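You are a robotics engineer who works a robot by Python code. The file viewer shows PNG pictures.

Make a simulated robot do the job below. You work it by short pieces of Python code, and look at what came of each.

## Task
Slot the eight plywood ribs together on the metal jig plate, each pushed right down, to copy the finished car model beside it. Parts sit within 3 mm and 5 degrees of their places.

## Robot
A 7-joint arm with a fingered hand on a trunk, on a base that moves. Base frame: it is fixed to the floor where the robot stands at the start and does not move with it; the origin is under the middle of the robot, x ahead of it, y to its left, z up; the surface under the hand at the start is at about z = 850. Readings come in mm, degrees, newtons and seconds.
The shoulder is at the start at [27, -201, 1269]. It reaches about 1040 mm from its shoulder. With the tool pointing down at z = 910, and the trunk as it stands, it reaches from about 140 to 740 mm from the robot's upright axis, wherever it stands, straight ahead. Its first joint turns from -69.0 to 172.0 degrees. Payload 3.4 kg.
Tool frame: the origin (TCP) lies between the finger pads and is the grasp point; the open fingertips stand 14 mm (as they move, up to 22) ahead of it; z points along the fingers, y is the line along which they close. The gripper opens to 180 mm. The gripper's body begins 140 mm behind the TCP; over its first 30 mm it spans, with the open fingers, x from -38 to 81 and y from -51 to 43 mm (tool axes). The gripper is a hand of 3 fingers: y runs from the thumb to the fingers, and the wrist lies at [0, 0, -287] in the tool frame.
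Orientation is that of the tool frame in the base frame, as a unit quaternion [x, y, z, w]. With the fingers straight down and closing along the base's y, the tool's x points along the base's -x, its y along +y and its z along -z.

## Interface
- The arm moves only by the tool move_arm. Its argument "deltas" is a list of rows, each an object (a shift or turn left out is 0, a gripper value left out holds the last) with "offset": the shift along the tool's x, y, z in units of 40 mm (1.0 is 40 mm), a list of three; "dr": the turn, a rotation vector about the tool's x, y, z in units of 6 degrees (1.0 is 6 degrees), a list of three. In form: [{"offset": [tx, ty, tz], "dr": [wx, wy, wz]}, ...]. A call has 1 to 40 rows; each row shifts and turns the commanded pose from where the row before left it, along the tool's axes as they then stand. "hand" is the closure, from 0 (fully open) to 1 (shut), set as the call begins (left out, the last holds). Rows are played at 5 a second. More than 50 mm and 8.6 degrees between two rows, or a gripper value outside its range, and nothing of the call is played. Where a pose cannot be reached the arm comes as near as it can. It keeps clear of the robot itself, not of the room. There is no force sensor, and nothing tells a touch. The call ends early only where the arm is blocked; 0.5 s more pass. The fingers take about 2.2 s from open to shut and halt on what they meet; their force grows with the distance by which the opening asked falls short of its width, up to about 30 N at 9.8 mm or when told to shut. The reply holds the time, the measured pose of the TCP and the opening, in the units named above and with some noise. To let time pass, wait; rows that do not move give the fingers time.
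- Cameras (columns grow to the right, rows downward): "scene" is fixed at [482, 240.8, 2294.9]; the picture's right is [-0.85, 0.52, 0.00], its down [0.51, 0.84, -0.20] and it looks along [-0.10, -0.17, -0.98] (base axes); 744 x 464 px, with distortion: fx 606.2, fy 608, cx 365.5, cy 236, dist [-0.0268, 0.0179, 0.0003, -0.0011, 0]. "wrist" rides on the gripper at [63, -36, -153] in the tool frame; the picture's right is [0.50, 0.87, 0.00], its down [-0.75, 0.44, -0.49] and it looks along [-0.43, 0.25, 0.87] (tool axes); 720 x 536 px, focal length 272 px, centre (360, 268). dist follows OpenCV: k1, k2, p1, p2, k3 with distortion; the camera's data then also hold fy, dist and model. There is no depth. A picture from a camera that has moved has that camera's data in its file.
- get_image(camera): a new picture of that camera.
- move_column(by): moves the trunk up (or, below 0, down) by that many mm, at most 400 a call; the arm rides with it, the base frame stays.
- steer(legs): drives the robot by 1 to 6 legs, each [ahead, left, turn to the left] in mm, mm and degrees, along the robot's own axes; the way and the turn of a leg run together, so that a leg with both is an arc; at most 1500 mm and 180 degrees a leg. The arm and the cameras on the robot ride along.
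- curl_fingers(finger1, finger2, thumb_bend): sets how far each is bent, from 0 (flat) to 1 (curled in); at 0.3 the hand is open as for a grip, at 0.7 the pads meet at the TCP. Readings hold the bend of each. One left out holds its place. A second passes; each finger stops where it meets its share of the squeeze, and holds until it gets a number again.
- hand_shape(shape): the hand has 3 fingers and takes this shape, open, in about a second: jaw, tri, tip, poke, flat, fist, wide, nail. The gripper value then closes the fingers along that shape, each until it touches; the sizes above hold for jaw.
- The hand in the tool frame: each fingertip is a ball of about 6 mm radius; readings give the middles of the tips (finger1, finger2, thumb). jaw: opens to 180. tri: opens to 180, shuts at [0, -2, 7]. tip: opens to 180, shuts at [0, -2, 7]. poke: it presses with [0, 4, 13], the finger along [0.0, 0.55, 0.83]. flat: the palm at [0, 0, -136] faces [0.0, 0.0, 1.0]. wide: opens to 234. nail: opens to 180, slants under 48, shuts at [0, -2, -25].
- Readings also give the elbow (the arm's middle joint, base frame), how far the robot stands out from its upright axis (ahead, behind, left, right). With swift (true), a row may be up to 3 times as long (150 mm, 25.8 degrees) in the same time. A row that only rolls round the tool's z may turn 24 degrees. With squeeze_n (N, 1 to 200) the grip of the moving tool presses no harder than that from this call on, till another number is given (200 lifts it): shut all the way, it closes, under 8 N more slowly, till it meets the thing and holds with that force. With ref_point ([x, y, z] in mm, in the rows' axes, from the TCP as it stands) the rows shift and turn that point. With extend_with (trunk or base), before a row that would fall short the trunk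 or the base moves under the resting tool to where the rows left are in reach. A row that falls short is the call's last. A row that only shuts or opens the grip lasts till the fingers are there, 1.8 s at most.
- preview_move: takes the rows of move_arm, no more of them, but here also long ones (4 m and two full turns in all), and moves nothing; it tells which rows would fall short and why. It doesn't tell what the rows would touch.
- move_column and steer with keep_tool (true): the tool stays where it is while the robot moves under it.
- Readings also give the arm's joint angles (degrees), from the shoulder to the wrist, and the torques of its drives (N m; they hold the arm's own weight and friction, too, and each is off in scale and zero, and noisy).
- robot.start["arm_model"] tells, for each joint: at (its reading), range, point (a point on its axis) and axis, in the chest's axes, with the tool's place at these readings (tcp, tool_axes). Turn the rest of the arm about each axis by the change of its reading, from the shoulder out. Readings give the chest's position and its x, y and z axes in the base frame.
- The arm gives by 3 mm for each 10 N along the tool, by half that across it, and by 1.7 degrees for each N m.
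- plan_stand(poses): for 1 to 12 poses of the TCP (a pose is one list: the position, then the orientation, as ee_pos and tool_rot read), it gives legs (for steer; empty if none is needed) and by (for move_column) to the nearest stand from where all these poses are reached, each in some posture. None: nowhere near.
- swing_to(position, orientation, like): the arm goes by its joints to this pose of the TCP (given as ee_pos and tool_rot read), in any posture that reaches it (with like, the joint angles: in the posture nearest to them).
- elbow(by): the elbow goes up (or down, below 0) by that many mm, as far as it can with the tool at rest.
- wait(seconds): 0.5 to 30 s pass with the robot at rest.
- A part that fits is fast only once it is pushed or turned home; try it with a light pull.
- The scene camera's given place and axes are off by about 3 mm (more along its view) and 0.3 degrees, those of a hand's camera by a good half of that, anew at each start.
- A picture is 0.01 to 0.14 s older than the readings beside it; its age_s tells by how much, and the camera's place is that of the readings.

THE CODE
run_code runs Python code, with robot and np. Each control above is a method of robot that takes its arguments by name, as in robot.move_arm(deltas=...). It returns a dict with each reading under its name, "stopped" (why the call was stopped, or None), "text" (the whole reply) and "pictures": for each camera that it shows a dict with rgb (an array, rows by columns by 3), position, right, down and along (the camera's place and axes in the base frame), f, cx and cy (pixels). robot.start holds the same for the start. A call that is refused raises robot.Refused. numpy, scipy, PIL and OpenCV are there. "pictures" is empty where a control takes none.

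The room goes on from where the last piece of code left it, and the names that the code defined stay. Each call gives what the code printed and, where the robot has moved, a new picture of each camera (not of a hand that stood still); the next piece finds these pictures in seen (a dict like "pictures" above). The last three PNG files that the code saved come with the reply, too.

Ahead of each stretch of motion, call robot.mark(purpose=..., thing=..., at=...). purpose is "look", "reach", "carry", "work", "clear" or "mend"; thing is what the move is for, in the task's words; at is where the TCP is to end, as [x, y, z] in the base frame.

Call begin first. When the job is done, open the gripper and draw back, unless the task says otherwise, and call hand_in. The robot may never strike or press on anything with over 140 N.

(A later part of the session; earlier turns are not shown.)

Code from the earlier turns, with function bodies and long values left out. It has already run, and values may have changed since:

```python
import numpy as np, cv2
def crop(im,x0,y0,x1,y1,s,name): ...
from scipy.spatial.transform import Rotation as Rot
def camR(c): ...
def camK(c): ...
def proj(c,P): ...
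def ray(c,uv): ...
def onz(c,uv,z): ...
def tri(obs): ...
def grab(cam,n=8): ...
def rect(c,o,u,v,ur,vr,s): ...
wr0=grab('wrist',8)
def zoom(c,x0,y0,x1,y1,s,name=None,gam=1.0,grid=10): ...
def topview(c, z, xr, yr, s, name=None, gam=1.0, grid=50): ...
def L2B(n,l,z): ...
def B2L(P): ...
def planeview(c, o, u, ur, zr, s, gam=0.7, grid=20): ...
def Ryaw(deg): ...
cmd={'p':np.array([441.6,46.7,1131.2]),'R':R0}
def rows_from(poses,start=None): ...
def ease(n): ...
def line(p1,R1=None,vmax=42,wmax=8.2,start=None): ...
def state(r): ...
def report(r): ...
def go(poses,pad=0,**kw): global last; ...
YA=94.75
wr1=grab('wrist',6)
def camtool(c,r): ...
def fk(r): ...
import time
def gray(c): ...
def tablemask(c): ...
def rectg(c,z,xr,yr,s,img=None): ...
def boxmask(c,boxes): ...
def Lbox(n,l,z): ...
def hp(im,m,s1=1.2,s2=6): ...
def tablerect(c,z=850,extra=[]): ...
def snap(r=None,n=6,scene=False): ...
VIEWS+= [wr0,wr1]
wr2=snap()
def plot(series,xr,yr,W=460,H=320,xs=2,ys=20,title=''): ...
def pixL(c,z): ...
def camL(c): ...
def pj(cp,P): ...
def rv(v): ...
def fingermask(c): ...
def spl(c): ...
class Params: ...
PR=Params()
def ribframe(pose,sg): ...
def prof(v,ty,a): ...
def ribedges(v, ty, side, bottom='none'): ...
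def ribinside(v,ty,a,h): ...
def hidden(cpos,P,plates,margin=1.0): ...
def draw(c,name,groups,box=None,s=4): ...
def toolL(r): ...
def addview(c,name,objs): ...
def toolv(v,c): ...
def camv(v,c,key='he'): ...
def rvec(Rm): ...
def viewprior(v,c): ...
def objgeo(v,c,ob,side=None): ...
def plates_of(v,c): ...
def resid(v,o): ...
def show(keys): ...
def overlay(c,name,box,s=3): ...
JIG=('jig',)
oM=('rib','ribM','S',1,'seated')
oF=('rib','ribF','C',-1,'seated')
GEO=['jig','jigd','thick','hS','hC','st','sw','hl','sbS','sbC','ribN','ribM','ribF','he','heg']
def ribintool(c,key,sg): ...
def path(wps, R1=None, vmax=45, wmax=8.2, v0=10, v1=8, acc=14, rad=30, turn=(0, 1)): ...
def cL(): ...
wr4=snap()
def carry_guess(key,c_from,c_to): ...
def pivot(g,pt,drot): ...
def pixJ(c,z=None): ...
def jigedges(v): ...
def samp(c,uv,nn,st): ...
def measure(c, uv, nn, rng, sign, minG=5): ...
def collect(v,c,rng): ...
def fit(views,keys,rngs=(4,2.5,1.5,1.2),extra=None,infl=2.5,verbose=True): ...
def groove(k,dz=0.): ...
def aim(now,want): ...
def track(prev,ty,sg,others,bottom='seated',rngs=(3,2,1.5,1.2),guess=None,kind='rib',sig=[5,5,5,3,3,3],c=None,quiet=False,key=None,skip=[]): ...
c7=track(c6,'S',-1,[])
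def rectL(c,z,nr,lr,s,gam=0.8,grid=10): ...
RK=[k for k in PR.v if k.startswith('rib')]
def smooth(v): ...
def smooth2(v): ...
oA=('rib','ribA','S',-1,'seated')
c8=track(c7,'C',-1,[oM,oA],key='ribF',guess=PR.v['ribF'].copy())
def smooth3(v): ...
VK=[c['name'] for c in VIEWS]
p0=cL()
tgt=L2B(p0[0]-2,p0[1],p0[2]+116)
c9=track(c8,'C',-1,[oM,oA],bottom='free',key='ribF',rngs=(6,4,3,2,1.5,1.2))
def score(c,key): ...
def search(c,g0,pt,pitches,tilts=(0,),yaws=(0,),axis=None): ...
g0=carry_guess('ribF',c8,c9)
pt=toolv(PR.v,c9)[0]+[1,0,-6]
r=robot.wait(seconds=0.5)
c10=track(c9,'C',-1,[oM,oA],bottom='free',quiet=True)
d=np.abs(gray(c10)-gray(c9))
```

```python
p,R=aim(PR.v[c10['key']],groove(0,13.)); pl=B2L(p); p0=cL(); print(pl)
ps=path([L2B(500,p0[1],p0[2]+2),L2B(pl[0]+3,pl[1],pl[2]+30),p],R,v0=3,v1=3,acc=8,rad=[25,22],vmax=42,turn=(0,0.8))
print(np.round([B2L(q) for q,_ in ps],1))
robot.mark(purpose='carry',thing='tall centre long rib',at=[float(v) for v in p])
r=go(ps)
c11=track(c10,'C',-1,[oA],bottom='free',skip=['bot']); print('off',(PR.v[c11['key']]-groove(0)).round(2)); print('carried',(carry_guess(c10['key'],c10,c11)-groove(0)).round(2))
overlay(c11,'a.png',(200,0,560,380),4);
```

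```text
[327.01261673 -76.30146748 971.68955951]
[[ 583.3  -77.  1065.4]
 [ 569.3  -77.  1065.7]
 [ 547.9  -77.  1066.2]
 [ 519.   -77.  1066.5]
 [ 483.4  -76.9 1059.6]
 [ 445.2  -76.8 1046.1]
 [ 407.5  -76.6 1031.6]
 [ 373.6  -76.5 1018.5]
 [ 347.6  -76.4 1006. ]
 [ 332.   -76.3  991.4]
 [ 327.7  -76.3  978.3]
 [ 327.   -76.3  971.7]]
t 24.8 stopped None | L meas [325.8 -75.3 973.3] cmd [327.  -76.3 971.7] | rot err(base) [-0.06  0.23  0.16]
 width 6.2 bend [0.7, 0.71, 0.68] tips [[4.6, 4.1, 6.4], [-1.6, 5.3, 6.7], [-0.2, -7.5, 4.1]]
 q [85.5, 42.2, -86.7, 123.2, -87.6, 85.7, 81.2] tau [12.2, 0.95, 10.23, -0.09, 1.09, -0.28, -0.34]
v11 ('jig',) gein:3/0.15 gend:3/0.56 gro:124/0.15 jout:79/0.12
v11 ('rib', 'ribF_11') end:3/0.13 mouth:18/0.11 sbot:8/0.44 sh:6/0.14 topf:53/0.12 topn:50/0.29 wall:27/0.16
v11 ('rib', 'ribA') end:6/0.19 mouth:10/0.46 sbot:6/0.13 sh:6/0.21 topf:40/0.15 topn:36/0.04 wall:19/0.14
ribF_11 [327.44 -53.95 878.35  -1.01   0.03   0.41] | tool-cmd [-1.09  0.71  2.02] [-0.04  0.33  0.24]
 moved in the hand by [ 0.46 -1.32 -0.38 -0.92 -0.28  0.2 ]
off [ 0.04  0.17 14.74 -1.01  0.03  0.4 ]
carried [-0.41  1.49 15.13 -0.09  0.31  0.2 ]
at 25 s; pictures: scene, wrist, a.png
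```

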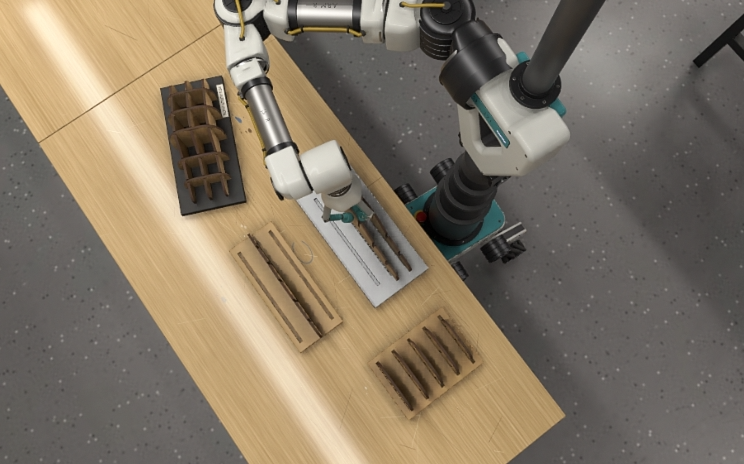

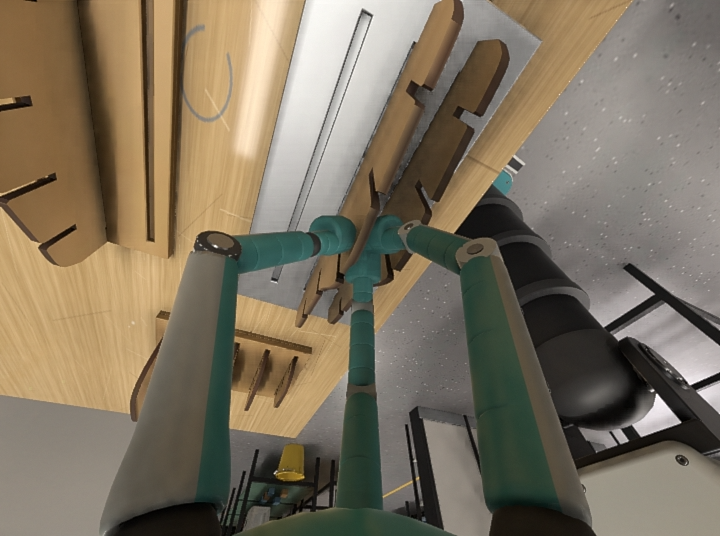

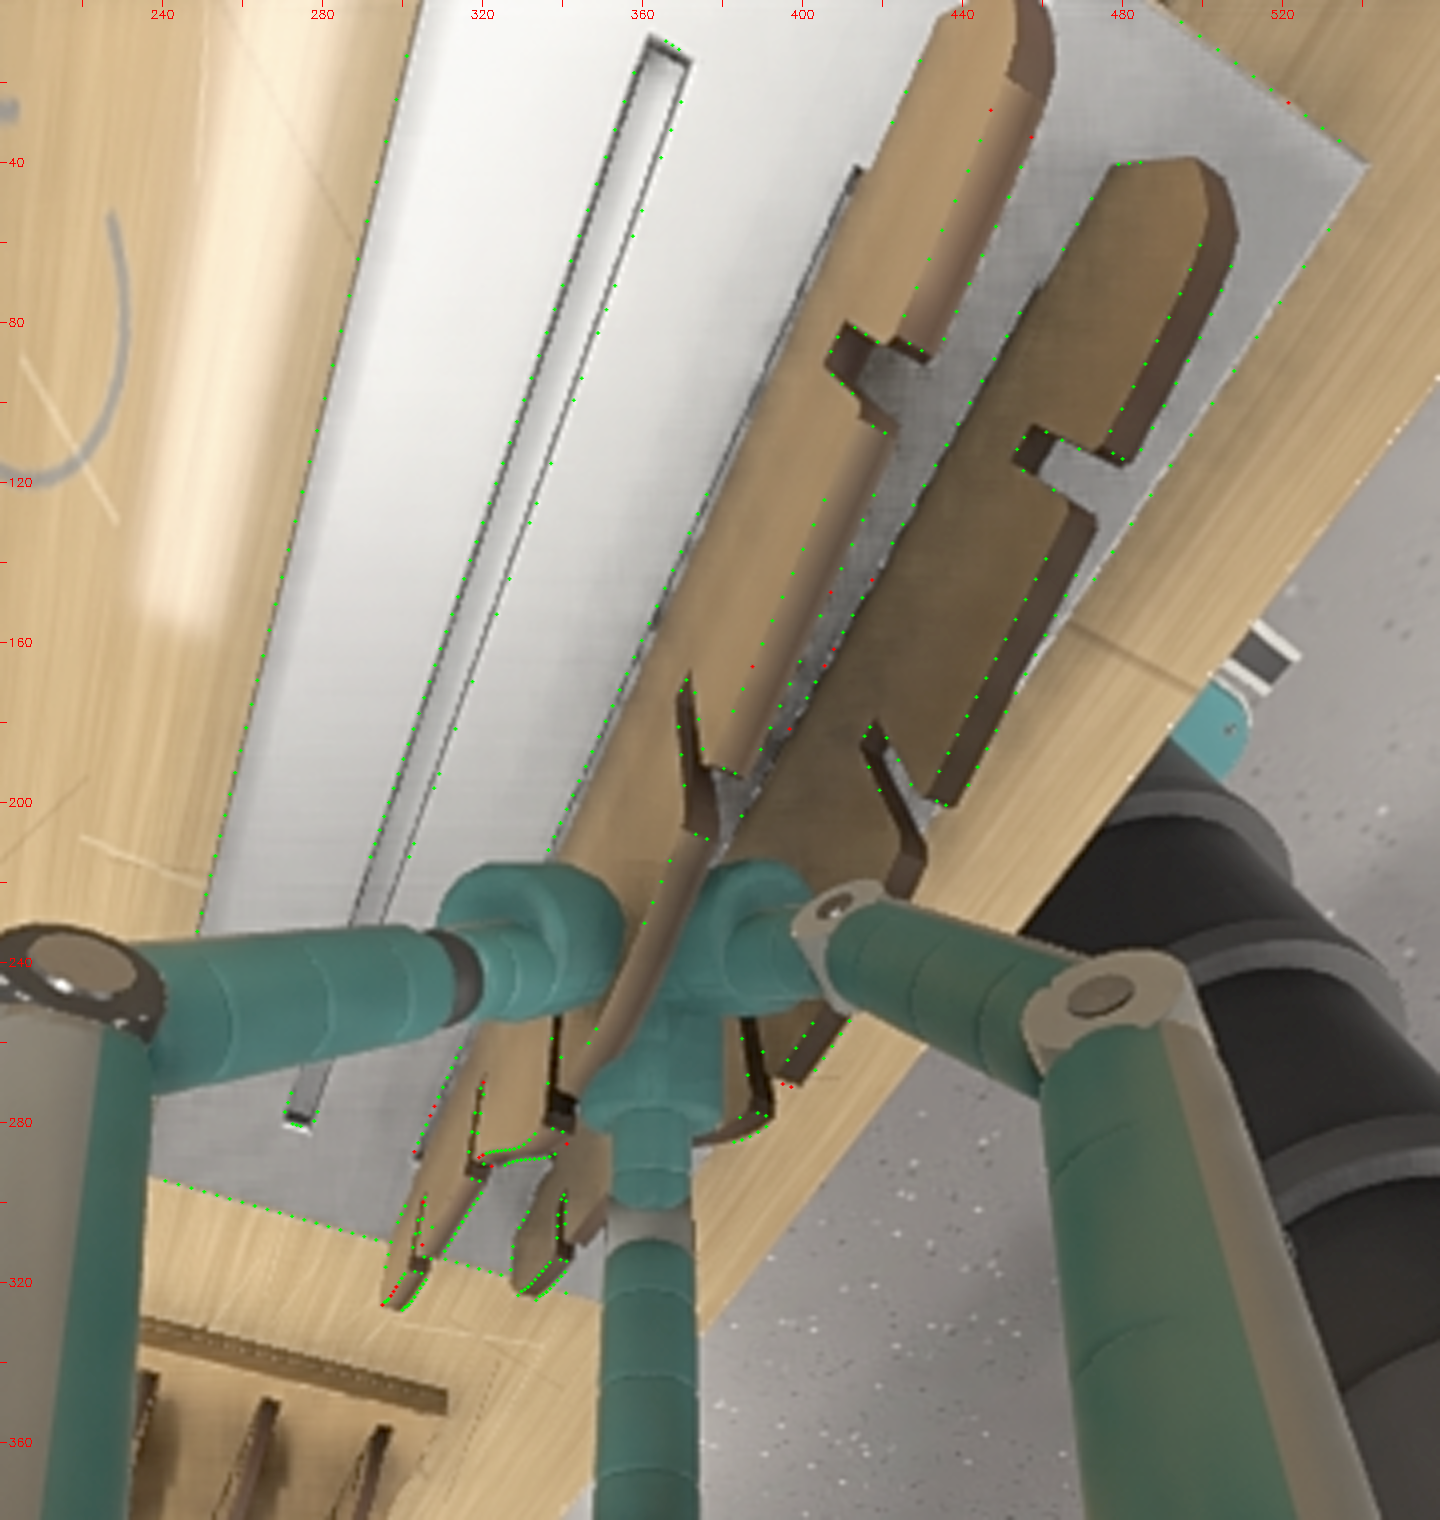

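```python
now=PR.v[c11['key']].copy()
p,R=aim(now,groove(0,7.5))
robot.mark(purpose='carry',thing='tall centre long rib',at=[float(v) for v in p])
r=go(line(p,R,vmax=4))
c12=track(c11,'C',-1,[oA]); print('off',(PR.v[c12['key']]-groove(0)).round(2)); print('carried',(carry_guess(c11['key'],c11,c12)-groove(0)).round(2))
```

```text
t 25.7 stopped None | L meas [326.4 -78.1 966.4] cmd [326.8 -78.1 964. ] | rot err(base) [-0.04  0.29  0.03]
 width 6.2 bend [0.7, 0.71, 0.68] tips [[4.6, 4.1, 6.4], [-1.6, 5.3, 6.7], [-0.2, -7.5, 4.1]]
 q [84.3, 43.6, -86.9, 123.7, -88.6, 84.3, 80.8] tau [11.91, 0.89, 10.87, 0.37, 1.11, -0.33, -0.31]
v12 ('jig',) gein:3/0.07 gend:3/0.31 gro:113/0.16 jout:74/0.16
v12 ('rib', 'ribF_12') end:3/0.16 mouth:17/0.09 sbot:8/0.45 sh:6/0.18 topf:52/0.14 topn:49/0.46 wall:27/0.18
v12 ('rib', 'ribA') end:6/0.35 mouth:8/0.49 sbot:6/0.08 sh:6/0.25 topf:46/0.11 topn:41/0.05 wall:20/0.15
ribF_12 [326.96 -54.18 870.43  -0.02   0.1   -0.18] | tool-cmd [-1.43  0.67  1.41] [-0.05  0.4   0.06]
 moved in the hand by [-0.04 -0.02 -0.04 -0.01  0.02 -0.01]
off [-0.44 -0.06  6.82 -0.02  0.1  -0.19]
carried [-0.4  -0.04  6.86 -0.01  0.08 -0.18]
at 26 s; pictures: scene, wrist
```

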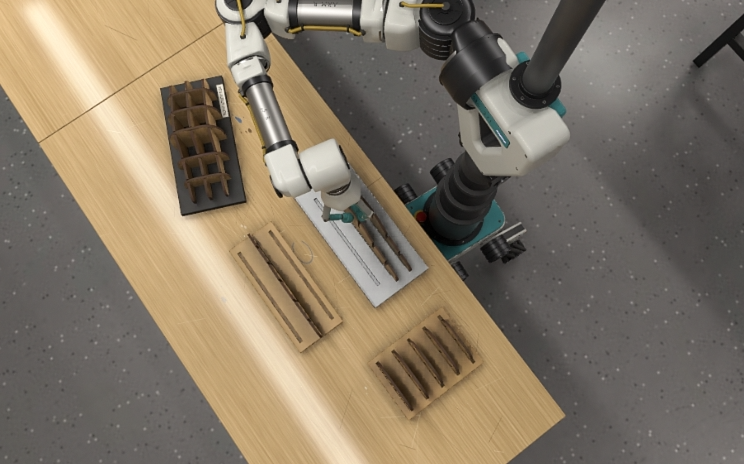

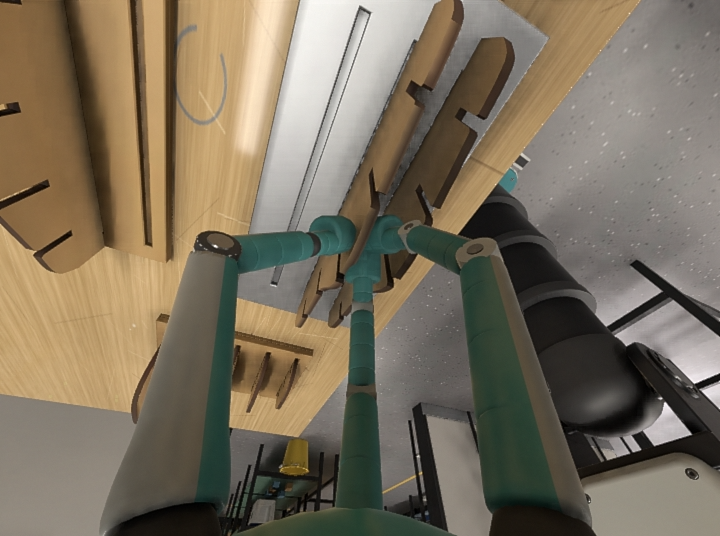

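```python
now=PR.v[c12['key']].copy(); now[3:5]=0; now[5]*=0.6
p1,R1=aim(now,groove(0,5.3)); p2,R2=aim(now,groove(0,-4.0))
robot.mark(purpose='work',thing='tall centre long rib',at=[float(v) for v in p2])
r=go([(p1,R1)]+line(p2,R2,vmax=3,start=(p1,R1)))
c13=track(c12,'C',-1,[oA],rngs=(4,3,2,1.5,1.2)); print('off',(PR.v[c13['key']]-groove(0)).round(2))
```

```text
t 27.3 stopped None | L meas [327.2 -78.1 958.2] cmd [327.2 -78.1 953.2] | rot err(base) [ 0.04  0.21 -0.1 ]
 width 6.7 bend [0.7, 0.71, 0.68] tips [[4.6, 4.1, 6.4], [-2.4, 5.6, 6.3], [0.5, -7.0, 4.6]]
 q [83.5, 43.6, -87.2, 123.5, -89.6, 83.7, 80.5] tau [9.85, 0.2, 6.91, -0.37, 0.11, -0.03, -0.33]
v13 ('jig',) gein:3/0.10 gend:3/0.34 gro:96/0.22 jout:71/0.13
v13 ('rib', 'ribF_13') end:4/0.08 mouth:17/0.12 sbot:8/0.46 sh:6/0.21 topf:52/0.16 topn:37/0.46 wall:27/0.14
v13 ('rib', 'ribA') end:6/0.34 mouth:6/0.61 sbot:6/0.12 sh:6/0.21 topf:46/0.09 topn:43/0.08 wall:20/0.14
ribF_13 [327.34 -53.79 863.81   0.19  -0.04  -0.12] | tool-cmd [-1.48  0.69  4.61] [ 0.02  0.23 -0.05]
 moved in the hand by [-0.36  0.19  0.96  0.13  0.03  0.05]
off [-0.06  0.33  0.21  0.19 -0.04 -0.13]
at 27 s; pictures: scene, wrist
```

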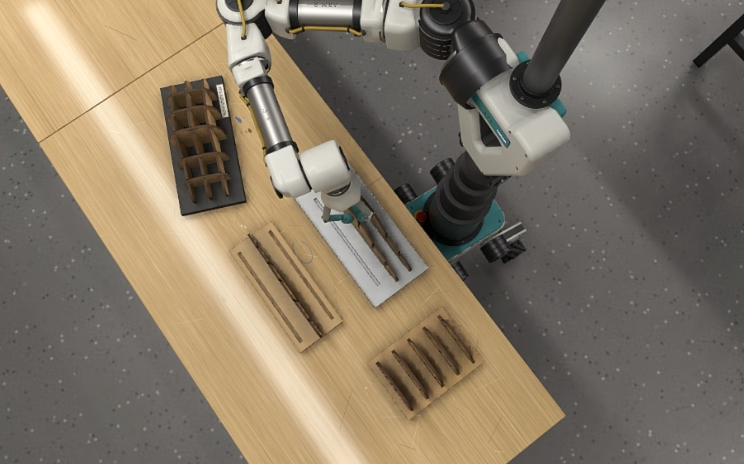

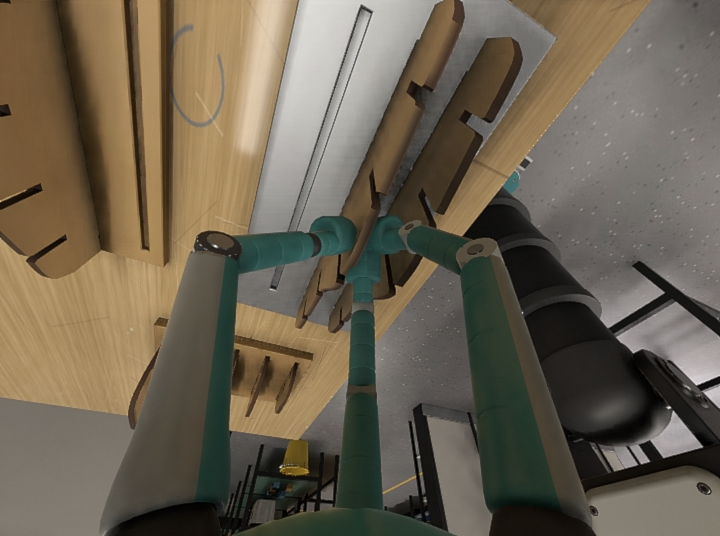

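```python
PR.add('ribB',PR.v[c13['key']],[1,1,1,.5,2,.5]); oB=('rib','ribB','C',-1,'seated')
p0=cL()
robot.mark(purpose='clear',thing='tall centre long rib',at=[float(v) for v in L2B(p0[0],p0[1],990.)])
r=go([(L2B(*(p0+[0,0,3.5])),cmd['R'])],pad=1,hand=0.85)
g=PR.v['ribM'][:3]+[-1.8,17.,82.5]; print(g)
ps=path([L2B(p0[0]+1,p0[1],992.),L2B(g[0],g[1],992.),L2B(*g)],Ryaw(YA-2),v0=6,v1=3,acc=9,rad=[16,20],vmax=48,turn=(0.1,0.8))
print(np.round([B2L(p) for p,_ in ps],1))
robot.mark(purpose='reach',thing='last long rib (reversed)',at=[float(v) for v in L2B(*g)])
r=go(ps)
c14=track(c13,'S',1,[oA,oB],key='ribM',guess=PR.v['ribM'].copy())
o,Q=ribintool(c14,c14['key'],1); print('grip point in tool',(o+Q@[17,0,76]).round(2))
```

```text
t 28.3 stopped None | L meas [326.  -76.5 957. ] cmd [327.2 -78.1 956.7] | rot err(base) [-0.04  0.29 -0.09]
 width 28.1 bend [0.65, 0.66, 0.63] tips [[13.9, 8.6, 6.5], [-13.9, 10.0, 7.4], [-0.1, -20.0, 6.1]]
 q [83.5, 43.4, -87.3, 123.5, -89.6, 83.8, 80.7] tau [11.98, 0.6, 10.26, 0.31, 1.1, -0.17, -0.29]
[546.1458528  -37.28590151 941.99150307]
[[327.5 -78.1 966.4]
 [330.4 -77.6 983.6]
 [353.7 -73.3 991.8]
 [386.9 -67.1 992. ]
 [428.1 -59.4 992. ]
 [472.4 -51.1 992. ]
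 [510.8 -43.9 991.9]
 [540.  -38.4 984.7]
 [546.1 -37.3 963.8]
 [546.1 -37.3 948.9]
 [546.1 -37.3 942. ]]
t 31.0 stopped None | L meas [543.9 -35.3 943.1] cmd [546.1 -37.3 942. ] | rot err(base) [-0.    0.16  0.  ]
 width 27.5 bend [0.64, 0.64, 0.64] tips [[17.0, 10.2, 7.1], [-16.7, 9.9, 7.6], [0.1, -20.6, 6.9]]
 q [88.0, 21.7, -90.1, 82.1, -93.0, 88.3, 57.7] tau [16.84, 0.34, 11.52, -0.04, 0.87, -0.12, -0.26]
v14 ('jig',) gend:5/0.53 gin:33/0.06 gro:40/0.10 jout:38/0.09
v14 ('rib', 'ribM_14') end:3/0.18 mouth:19/0.10 sbot:10/0.23 sh:2/0.32 topf:55/0.06 topn:61/0.06 wall:30/0.10
v14 ('rib', 'ribA') mouth:6/0.30 sbot:2/0.26 topf:25/0.19 topn:26/0.19 wall:6/0.28
v14 ('rib', 'ribB') end:5/0.27 mouth:8/0.17 sbot:4/0.75 sh:6/0.36 topf:12/0.42 topn:23/0.52 wall:14/0.17
ribM_14 [548.01 -54.24 859.56  -0.05  -0.15  -0.02] | tool-cmd [-2.47  1.76  1.18] [-0.01  0.18  0.12]
 moved in the hand by [-223.71  -43.29   -0.17    8.64    4.6    -3.88]
grip point in tool [ 1.51 -4.21  7.62]
at 31 s; pictures: scene, wrist
```

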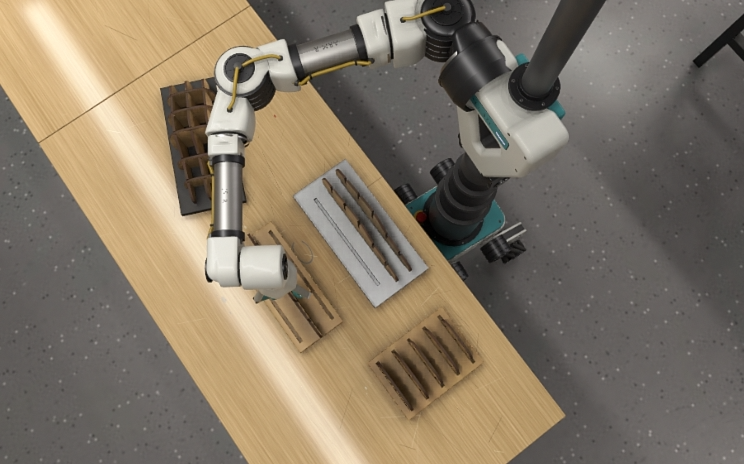

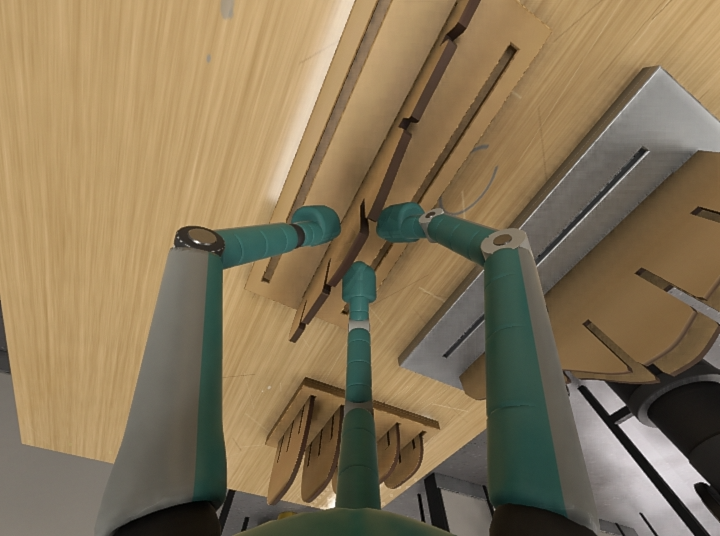

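```python
p=L2B(*(cL()+[1.8,-0.5,-0.5]))
robot.mark(purpose='reach',thing='last long rib (reversed)',at=[float(v) for v in p])
r=go([(p,cmd['R'])],pad=7,hand=1.0)
c15=track(c14,'S',1,[oA,oB],guess=PR.v[c14['key']].copy(),quiet=True)
tgt=L2B(*(cL()+[0,0,38]))
robot.mark(purpose='carry',thing='last long rib (reversed)',at=[float(v) for v in tgt])
r=go(path([tgt],v0=1,v1=6,acc=4,vmax=20))
c16=track(c15,'S',1,[oA,oB],bottom='free',rngs=(6,4,3,2,1.5,1.2))
g0=carry_guess(c15['key'],c15,c16); pt=toolv(PR.v,c16)[0]+[2,0,-6]
search(c16,g0,pt,(-3,0,3,6),(-3,0),(-2,0,2,4)); print(PR.v[c16['key']].round(2),g0.round(2))
overlay(c16,'a.png',(240,0,520,380),4);
```

```text
t 32.8 stopped None | L meas [545.5 -36.2 941.8] cmd [547.9 -37.8 941.5] | rot err(base) [-0.    0.16  0.  ]
 width 7.8 bend [0.7, 0.71, 0.68] tips [[4.0, 3.8, 5.3], [-1.3, 3.7, 5.6], [-0.2, -7.3, 5.7]]
 q [87.9, 21.6, -90.2, 81.8, -93.1, 88.2, 57.4] tau [17.3, 0.11, 12.37, -0.5, 1.03, -0.05, -0.3]
ribM_15 [548.71 -54.69 860.63   0.28  -0.34  -0.07] | tool-cmd [-2.5   1.39  0.07] [0.   0.18 0.04]
 moved in the hand by [-1.04  0.41  2.69  0.32 -0.19  0.02]
t 34.5 stopped None | L meas [546.1 -35.8 981.6] cmd [547.9 -37.8 979.5] | rot err(base) [0.08 0.24 0.  ]
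 width 8.6 bend [0.7, 0.71, 0.68] tips [[4.0, 3.8, 5.3], [-1.3, 3.7, 5.6], [0.0, -7.7, 5.2]]
 q [90.7, 21.7, -88.5, 81.9, -90.9, 91.2, 57.3] tau [17.72, -0.52, 12.24, -0.71, 1.04, 0.08, -0.32]
v16 ('jig',) gend:3/0.73 gin:29/0.05 gro:37/0.26 jout:59/0.13
v16 ('rib', 'ribM_16') bot:49/0.06 end:3/0.17 mouth:17/0.09 sbot:10/0.17 sh:3/0.22 topf:50/0.05 topn:57/0.10 wall:30/0.11
v16 ('rib', 'ribA') mouth:9/0.36 sbot:2/0.11 topf:36/0.14 topn:35/0.06 wall:9/0.19
v16 ('rib', 'ribB') end:6/0.33 mouth:11/0.22 sbot:4/0.44 sh:6/0.27 topf:31/0.74 topn:26/0.90 wall:18/0.12
ribM_16 [552.41 -54.88 899.72   0.55  -2.39   1.9 ] | tool-cmd [-1.71  0.88  1.01] [0.04 0.12 0.04]
 moved in the hand by [ 2.82  0.28  0.16  0.23 -1.97  1.98]
190 [552.41 -54.84 899.68   0.59  -2.39   1.89]
189 [552.41 -54.84 899.68   0.59  -2.39   1.89]
189 [552.41 -54.88 899.72   0.54  -2.38   1.9 ]
v16 ('jig',) gend:3/0.73 gin:29/0.05 gro:37/0.26 jout:59/0.13
v16 ('rib', 'ribM_16') bot:49/0.06 end:3/0.17 mouth:17/0.10 sbot:10/0.17 sh:3/0.22 topf:50/0.05 topn:57/0.10 wall:30/0.11
v16 ('rib', 'ribA') mouth:9/0.36 sbot:2/0.11 topf:36/0.15 topn:35/0.06 wall:9/0.19
v16 ('rib', 'ribB') end:6/0.33 mouth:11/0.22 sbot:4/0.44 sh:6/0.27 topf:31/0.74 topn:26/0.90 wall:18/0.12
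[552.42 -54.88 899.72   0.55  -2.39   1.9 ] [549.6  -55.16 899.56   0.32  -0.41  -0.08]
at 34 s; pictures: scene, wrist, a.png
```

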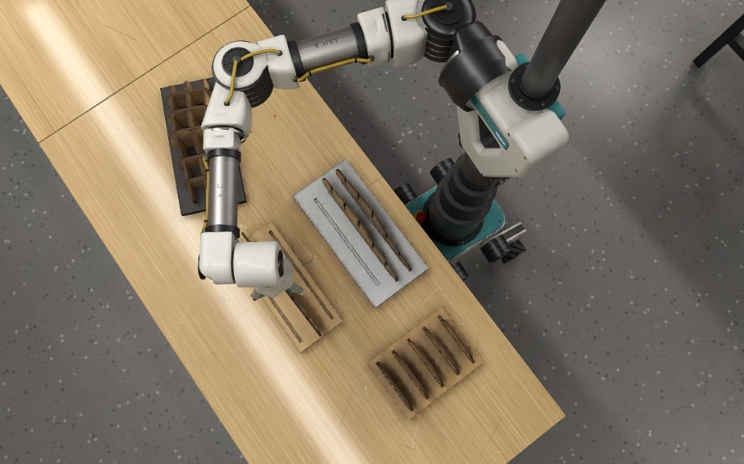

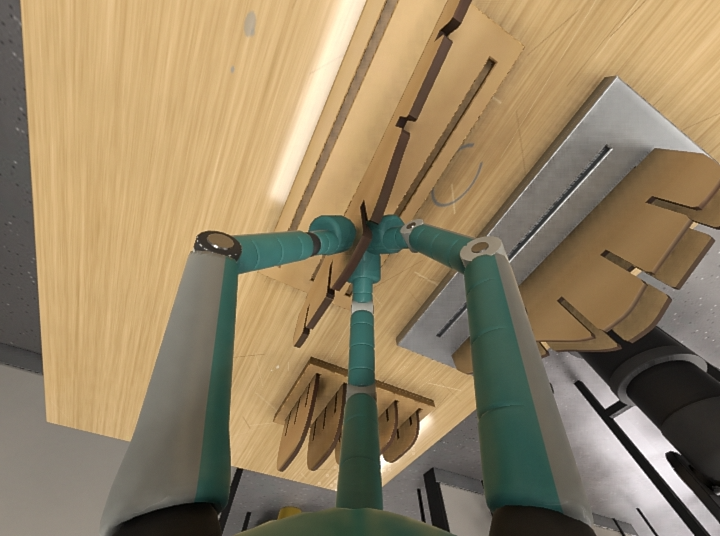

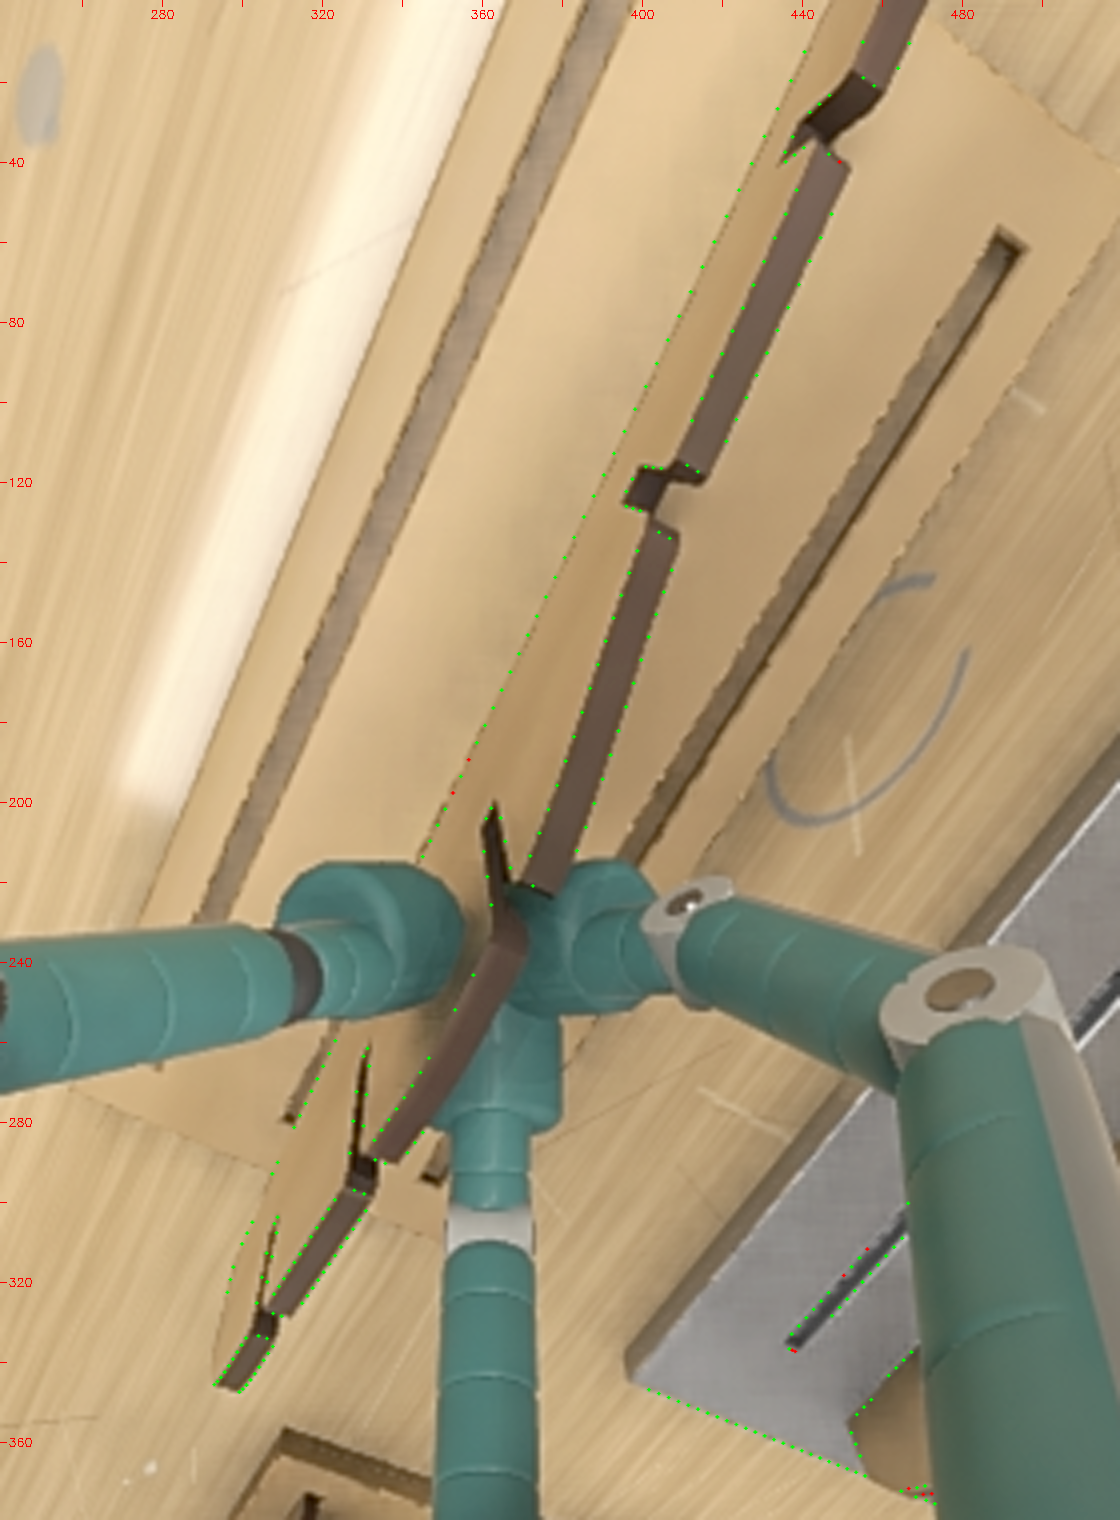

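```python
def flip(pose): return np.r_[pose[:3],rvec(rv(pose[3:])@rv([0,0,180]))]
def turnpath(pend,Rend,dyaw,fn,fl,fz,wmax=8.3):
    p0=cL(); Q0=cmd['R']; pe=B2L(pend)
    rem=(Q0.inv()*Rot.from_euler('z',-dyaw,degrees=True)*Rend).as_rotvec()   # what is left, in the tool's frame
    n=int(np.ceil((abs(dyaw)+np.degrees(np.linalg.norm(rem))*0.3)/wmax))+3
    w=np.ones(n); w[0]=.3;w[1]=.7;w[-1]=.2;w[-2]=.45;w[-3]=.75; s=np.cumsum(w)/w.sum()
    return [(L2B(p0[0]+(pe[0]-p0[0])*fn(t),p0[1]+(pe[1]-p0[1])*fl(t),p0[2]+(pe[2]-p0[2])*fz(t)),Rot.from_euler('z',dyaw*t,degrees=True)*Q0*Rot.from_rotvec(rem*t)) for t in s]
now=flip(PR.v[c16['key']])
p,R=aim(now,groove(1,13.)); print(B2L(p))
ps=turnpath(p,R,178.1,lambda t:t**2.5,lambda t:t*t,lambda t:t**6)
print(len(ps)); pv=robot.preview_move(deltas=rows_from(ps)); print(pv['text'])
o,Q=ribintool(c16,c16['key'],1)
for q,Rq in ps[::2]:
    E=np.array([B2L(q+Rq.apply(o+Q@[a,0,-5])) for a in (-150,150)]); print(E.round().tolist())
```

```text
[367.97364599 -72.04981804 956.31314355]
25
every row is in reach
fingertips at the last pose, as now bent (base frame): [[375.0, -37.0, 952.0], [375.0, -43.0, 951.0], [363.0, -41.0, 951.0]]
[[566.0, -205.0, 893.0], [544.0, 94.0, 895.0]]
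[[604.0, -197.0, 893.0], [513.0, 89.0, 895.0]]
[[643.0, -176.0, 893.0], [477.0, 74.0, 895.0]]
[[673.0, -146.0, 893.0], [444.0, 49.0, 895.0]]
[[689.0, -108.0, 893.0], [416.0, 17.0, 894.0]]
[[691.0, -66.0, 893.0], [395.0, -21.0, 894.0]]
[[677.0, -22.0, 893.0], [379.0, -60.0, 894.0]]
[[646.0, 19.0, 892.0], [370.0, -99.0, 893.0]]
[[599.0, 54.0, 890.0], [366.0, -135.0, 891.0]]
[[538.0, 80.0, 887.0], [366.0, -166.0, 888.0]]
[[465.0, 95.0, 882.0], [367.0, -188.0, 882.0]]
[[394.0, 98.0, 874.0], [366.0, -200.0, 874.0]]
[[366.0, 97.0, 871.0], [366.0, -203.0, 870.0]]
at 34 s; pictures: scene, wrist
```

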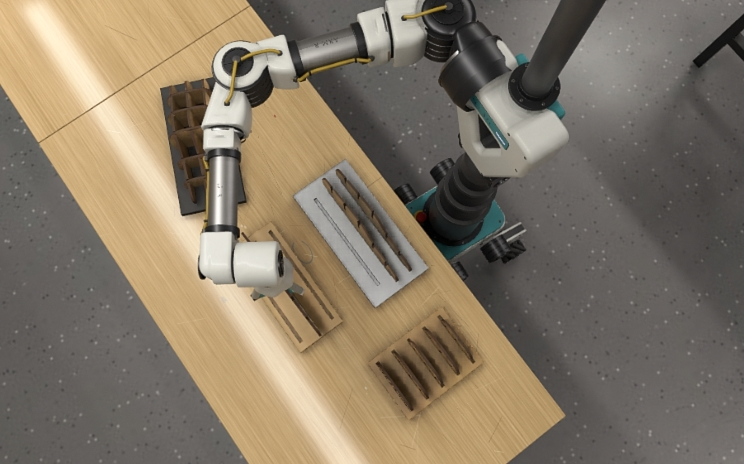

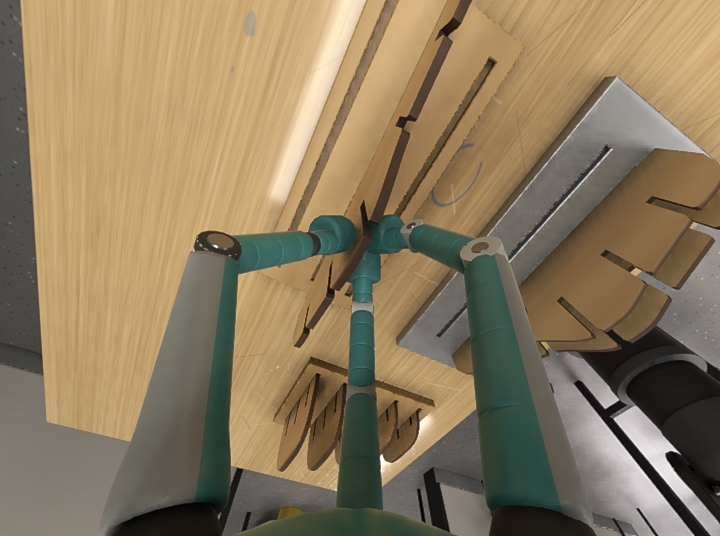

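```python
p,R=aim(now,groove(1,16.))
ps=turnpath(p,R,178.1,lambda t:t**2.5,lambda t:t*t,lambda t:t**8)
robot.mark(purpose='carry',thing='last long rib (reversed)',at=[float(v) for v in p])
r=go(ps)
c=snap(); PR.add('ribM_f',now,1)
addview(c,'tmp',[]); gss=carry_guess('ribM_f',c16,c)
c17=track(c16,'S',-1,[oA,oB],bottom='free',c=c,key='ribM_f',skip=[],rngs=(5,4,3,2,1.5,1.2)); print('off',(PR.v[c17['key']]-groove(1)).round(2))
overlay(c17,'a.png',(150,0,560,380),3);
```

```text
t 40.0 stopped None | L meas [365.6 -71.9 958.6] cmd [368.  -72.  959.3] | rot err(base) [ 0.29  0.25 -0.04]
 width 8.6 bend [0.7, 0.71, 0.68] tips [[4.0, 3.8, 5.3], [-1.3, 3.7, 5.6], [0.0, -7.7, 5.2]]
 q [90.1, 35.6, -91.4, 120.5, -94.1, 87.7, -95.9] tau [12.86, 0.48, 10.8, -0.21, 1.04, -0.07, -0.32]
v17 ('jig',) gro:4/0.16 jout:76/0.16
v17 ('rib', 'ribM_17') bot:34/0.20 end:3/0.09 mouth:18/0.13 sbot:10/0.30 sh:3/0.36 topf:51/0.07 topn:55/0.10 wall:30/0.16
v17 ('rib', 'ribA') mouth:8/0.20 sbot:6/0.05 topf:30/0.08 topn:30/0.12 wall:15/0.07
v17 ('rib', 'ribB') mouth:15/0.41 topf:36/0.14 topn:40/0.30
ribM_17 [362.54 -52.66 878.07   0.28   0.44   0.48] | tool-cmd [-2.54  0.06 -0.52] [0.28 0.1  0.05]
 moved in the hand by [-0.39 -0.01 -0.06 -0.05  0.23  0.45]
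off [-4.86  1.45 14.47  0.28  0.44  0.47]
at 40 s; pictures: scene, wrist, a.png
```

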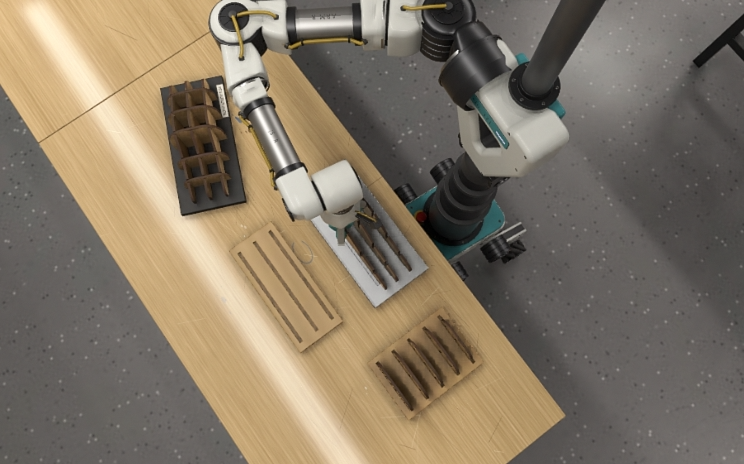

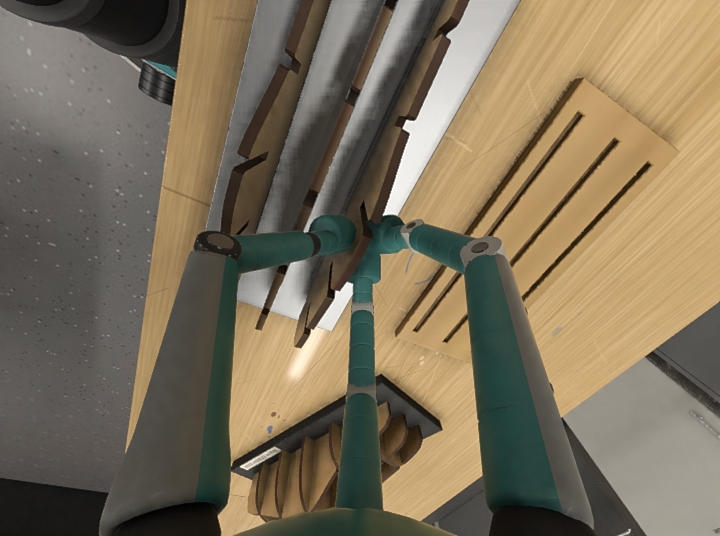

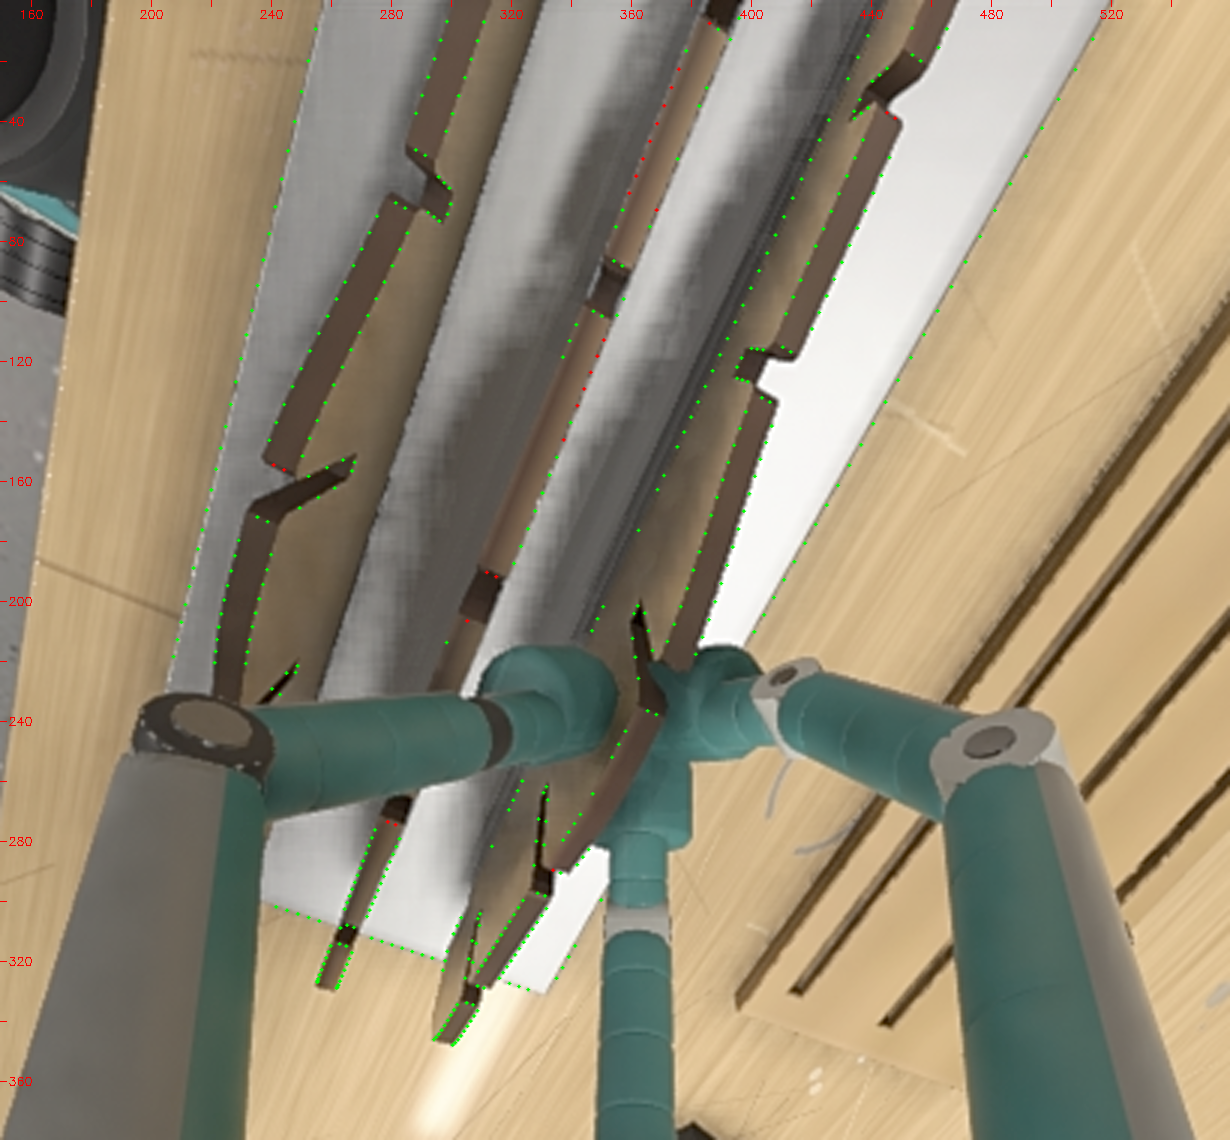

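```python
PR.p['ribA'][:]=groove(-1); PR.p['ribB'][:]=groove(0); PR.s['ribA'][:]=PR.s['ribB'][:]=[3,3,3,1,3,1]
def seat(v,k,i): 
    j=v['jig']; return np.r_[(v[k][0]-j[0]-40*i)/0.25,(v[k][1]-j[1])/0.6,(v[k][2]-j[2])/0.15,v[k][3]/0.05,(v[k][5]-j[3])/0.08]
def ex(v): return np.r_[smooth2(v),seat(v,'ribA',-1),seat(v,'ribB',0)]
c14['objs']=[JIG,oM,oA,oB]
VS=[wr0,wr1,wr2,wr4,c7,c8,c9,c11,c14,c16,c17]
def keysof(VS): 
    ks=[]
    for c in VS:
        for k in [c['name']]+[ob[1] for ob in c['objs'] if len(ob)>1]:
            if k not in ks: ks.append(k)
    return ks
K=list(dict.fromkeys(GEO+['ch','tab','rackdz']+keysof(VS)))
t0=time.time(); fit(VS,K,(2,1.5,1.2),extra=ex,verbose=False); print(time.time()-t0)
show(['jig','ribA','ribB','he','tab','thick','st',c17['key']]); print('off',(PR.v[c17['key']]-groove(1)).round(2))
for o in fit.obs:
    if o['c'] is c17: e=resid(PR.v,o); print(o['ob'][:2],' '.join('%s:%d/%.2f'%(t,(o['tag']==t).sum(),np.median(abs(e[o['tag']==t]))) for t in np.unique(o['tag'])))
zoom(c17,215,365,455,530,5,'a.png',0.7);
```

```text
12.20142912864685
jig [327.22, -53.94, 864.04, 0.08] +- [0.26, 0.31, 0.92, 0.09]
ribA [287.18, -54.24, 864.02, 0.0, -0.09, 0.1] +- [0.31, 0.39, 0.92, 0.05, 0.16, 0.1]
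ribB [327.41, -53.61, 864.0, 0.01, 0.12, -0.06] +- [0.32, 0.36, 0.92, 0.05, 0.19, 0.1]
he [0.54, 0.36, 0.96, 0.04, 0.07, 0.08] +- [0.34, 0.34, 0.92, 0.06, 0.05, 0.09]
tab [130.0, 6.07] +- [2.0, 0.84]
thick [5.82] +- [0.03]
st [-105.18, -55.14, -0.05, 55.1, 108.12] +- [0.29, 0.25, 0.24, 0.23, 0.24]
ribM_17 [362.51, -52.42, 878.53, 0.29, 0.42, 0.64] +- [0.3, 0.41, 1.01, 0.25, 0.16, 0.12]
off [-4.71  1.47 14.49  0.29  0.42  0.56]
('jig',) jout:77/0.13
('rib', 'ribM_17') bot:34/0.21 end:3/0.04 mouth:18/0.14 sbot:10/0.21 sh:3/0.29 topf:52/0.06 topn:55/0.10 wall:30/0.15
('rib', 'ribA') mouth:8/0.14 sbot:6/0.07 topf:30/0.09 topn:30/0.07 wall:15/0.12
('rib', 'ribB') mouth:16/0.14 topf:47/0.27 topn:46/0.34
at 40 s; pictures: a.png
```

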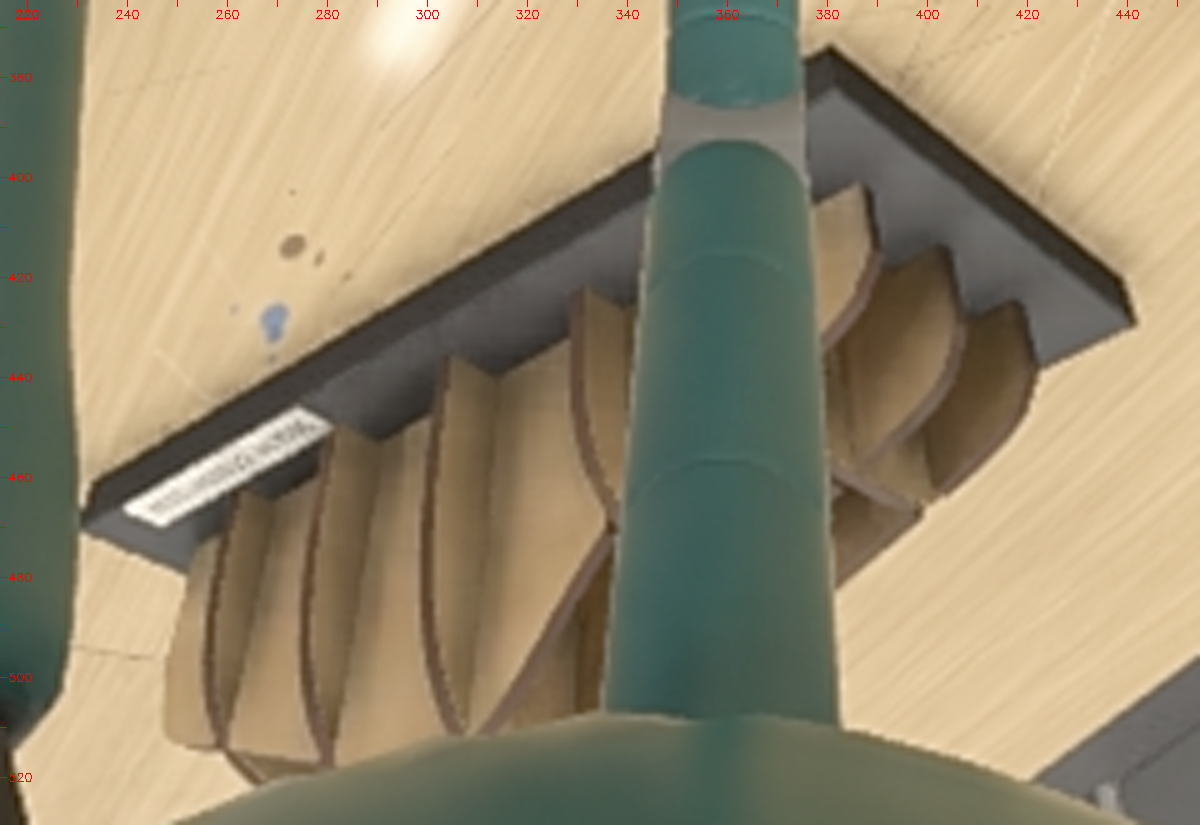

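```python
now=PR.v[c17['key']].copy()
p,R=aim(now,groove(1,8.))
robot.mark(purpose='carry',thing='last long rib (reversed)',at=[float(v) for v in p])
r=go(line(p,R,vmax=4.5))
c18=track(c17,'S',-1,[oA,oB]); print('off',(PR.v[c18['key']]-groove(1)).round(2)); print('carried',(carry_guess(c17['key'],c17,c18)-groove(1)).round(2))
overlay(c18,'a.png',(200,0,530,380),4);
```

```text
t 41.0 stopped None | L meas [370.4 -73.  952.7] cmd [371.9 -73.2 953. ] | rot err(base) [0.22 0.21 0.18]
 width 8.6 bend [0.7, 0.71, 0.68] tips [[4.0, 3.8, 5.3], [-1.3, 3.7, 5.6], [0.0, -7.7, 5.2]]
 q [89.8, 35.4, -91.8, 120.1, -95.4, 87.6, -95.6] tau [12.89, 0.58, 10.73, -0.14, 0.9, -0.16, -0.33]
v18 ('jig',) gro:46/0.16 jout:78/0.12
v18 ('rib', 'ribM_18') end:3/0.05 mouth:19/0.15 sbot:10/0.13 sh:3/0.18 topf:51/0.06 topn:57/0.10 wall:30/0.14
v18 ('rib', 'ribA') mouth:8/0.42 sbot:6/0.13 topf:28/0.06 topn:28/0.24 wall:13/0.14
v18 ('rib', 'ribB') mouth:14/0.18 topf:39/0.21 topn:46/0.23
ribM_18 [367.99 -54.4  872.55  -0.11  -0.09   0.16] | tool-cmd [-1.91  0.18  0.09] [0.17 0.14 0.18]
 moved in the hand by [ 0.08  0.01  0.02  0.01 -0.07  0.02]
off [ 0.77 -0.52  8.51 -0.11 -0.09  0.09]
carried [ 0.69 -0.53  8.49 -0.12 -0.02  0.06]
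at 41 s; pictures: scene, wrist, a.png
```

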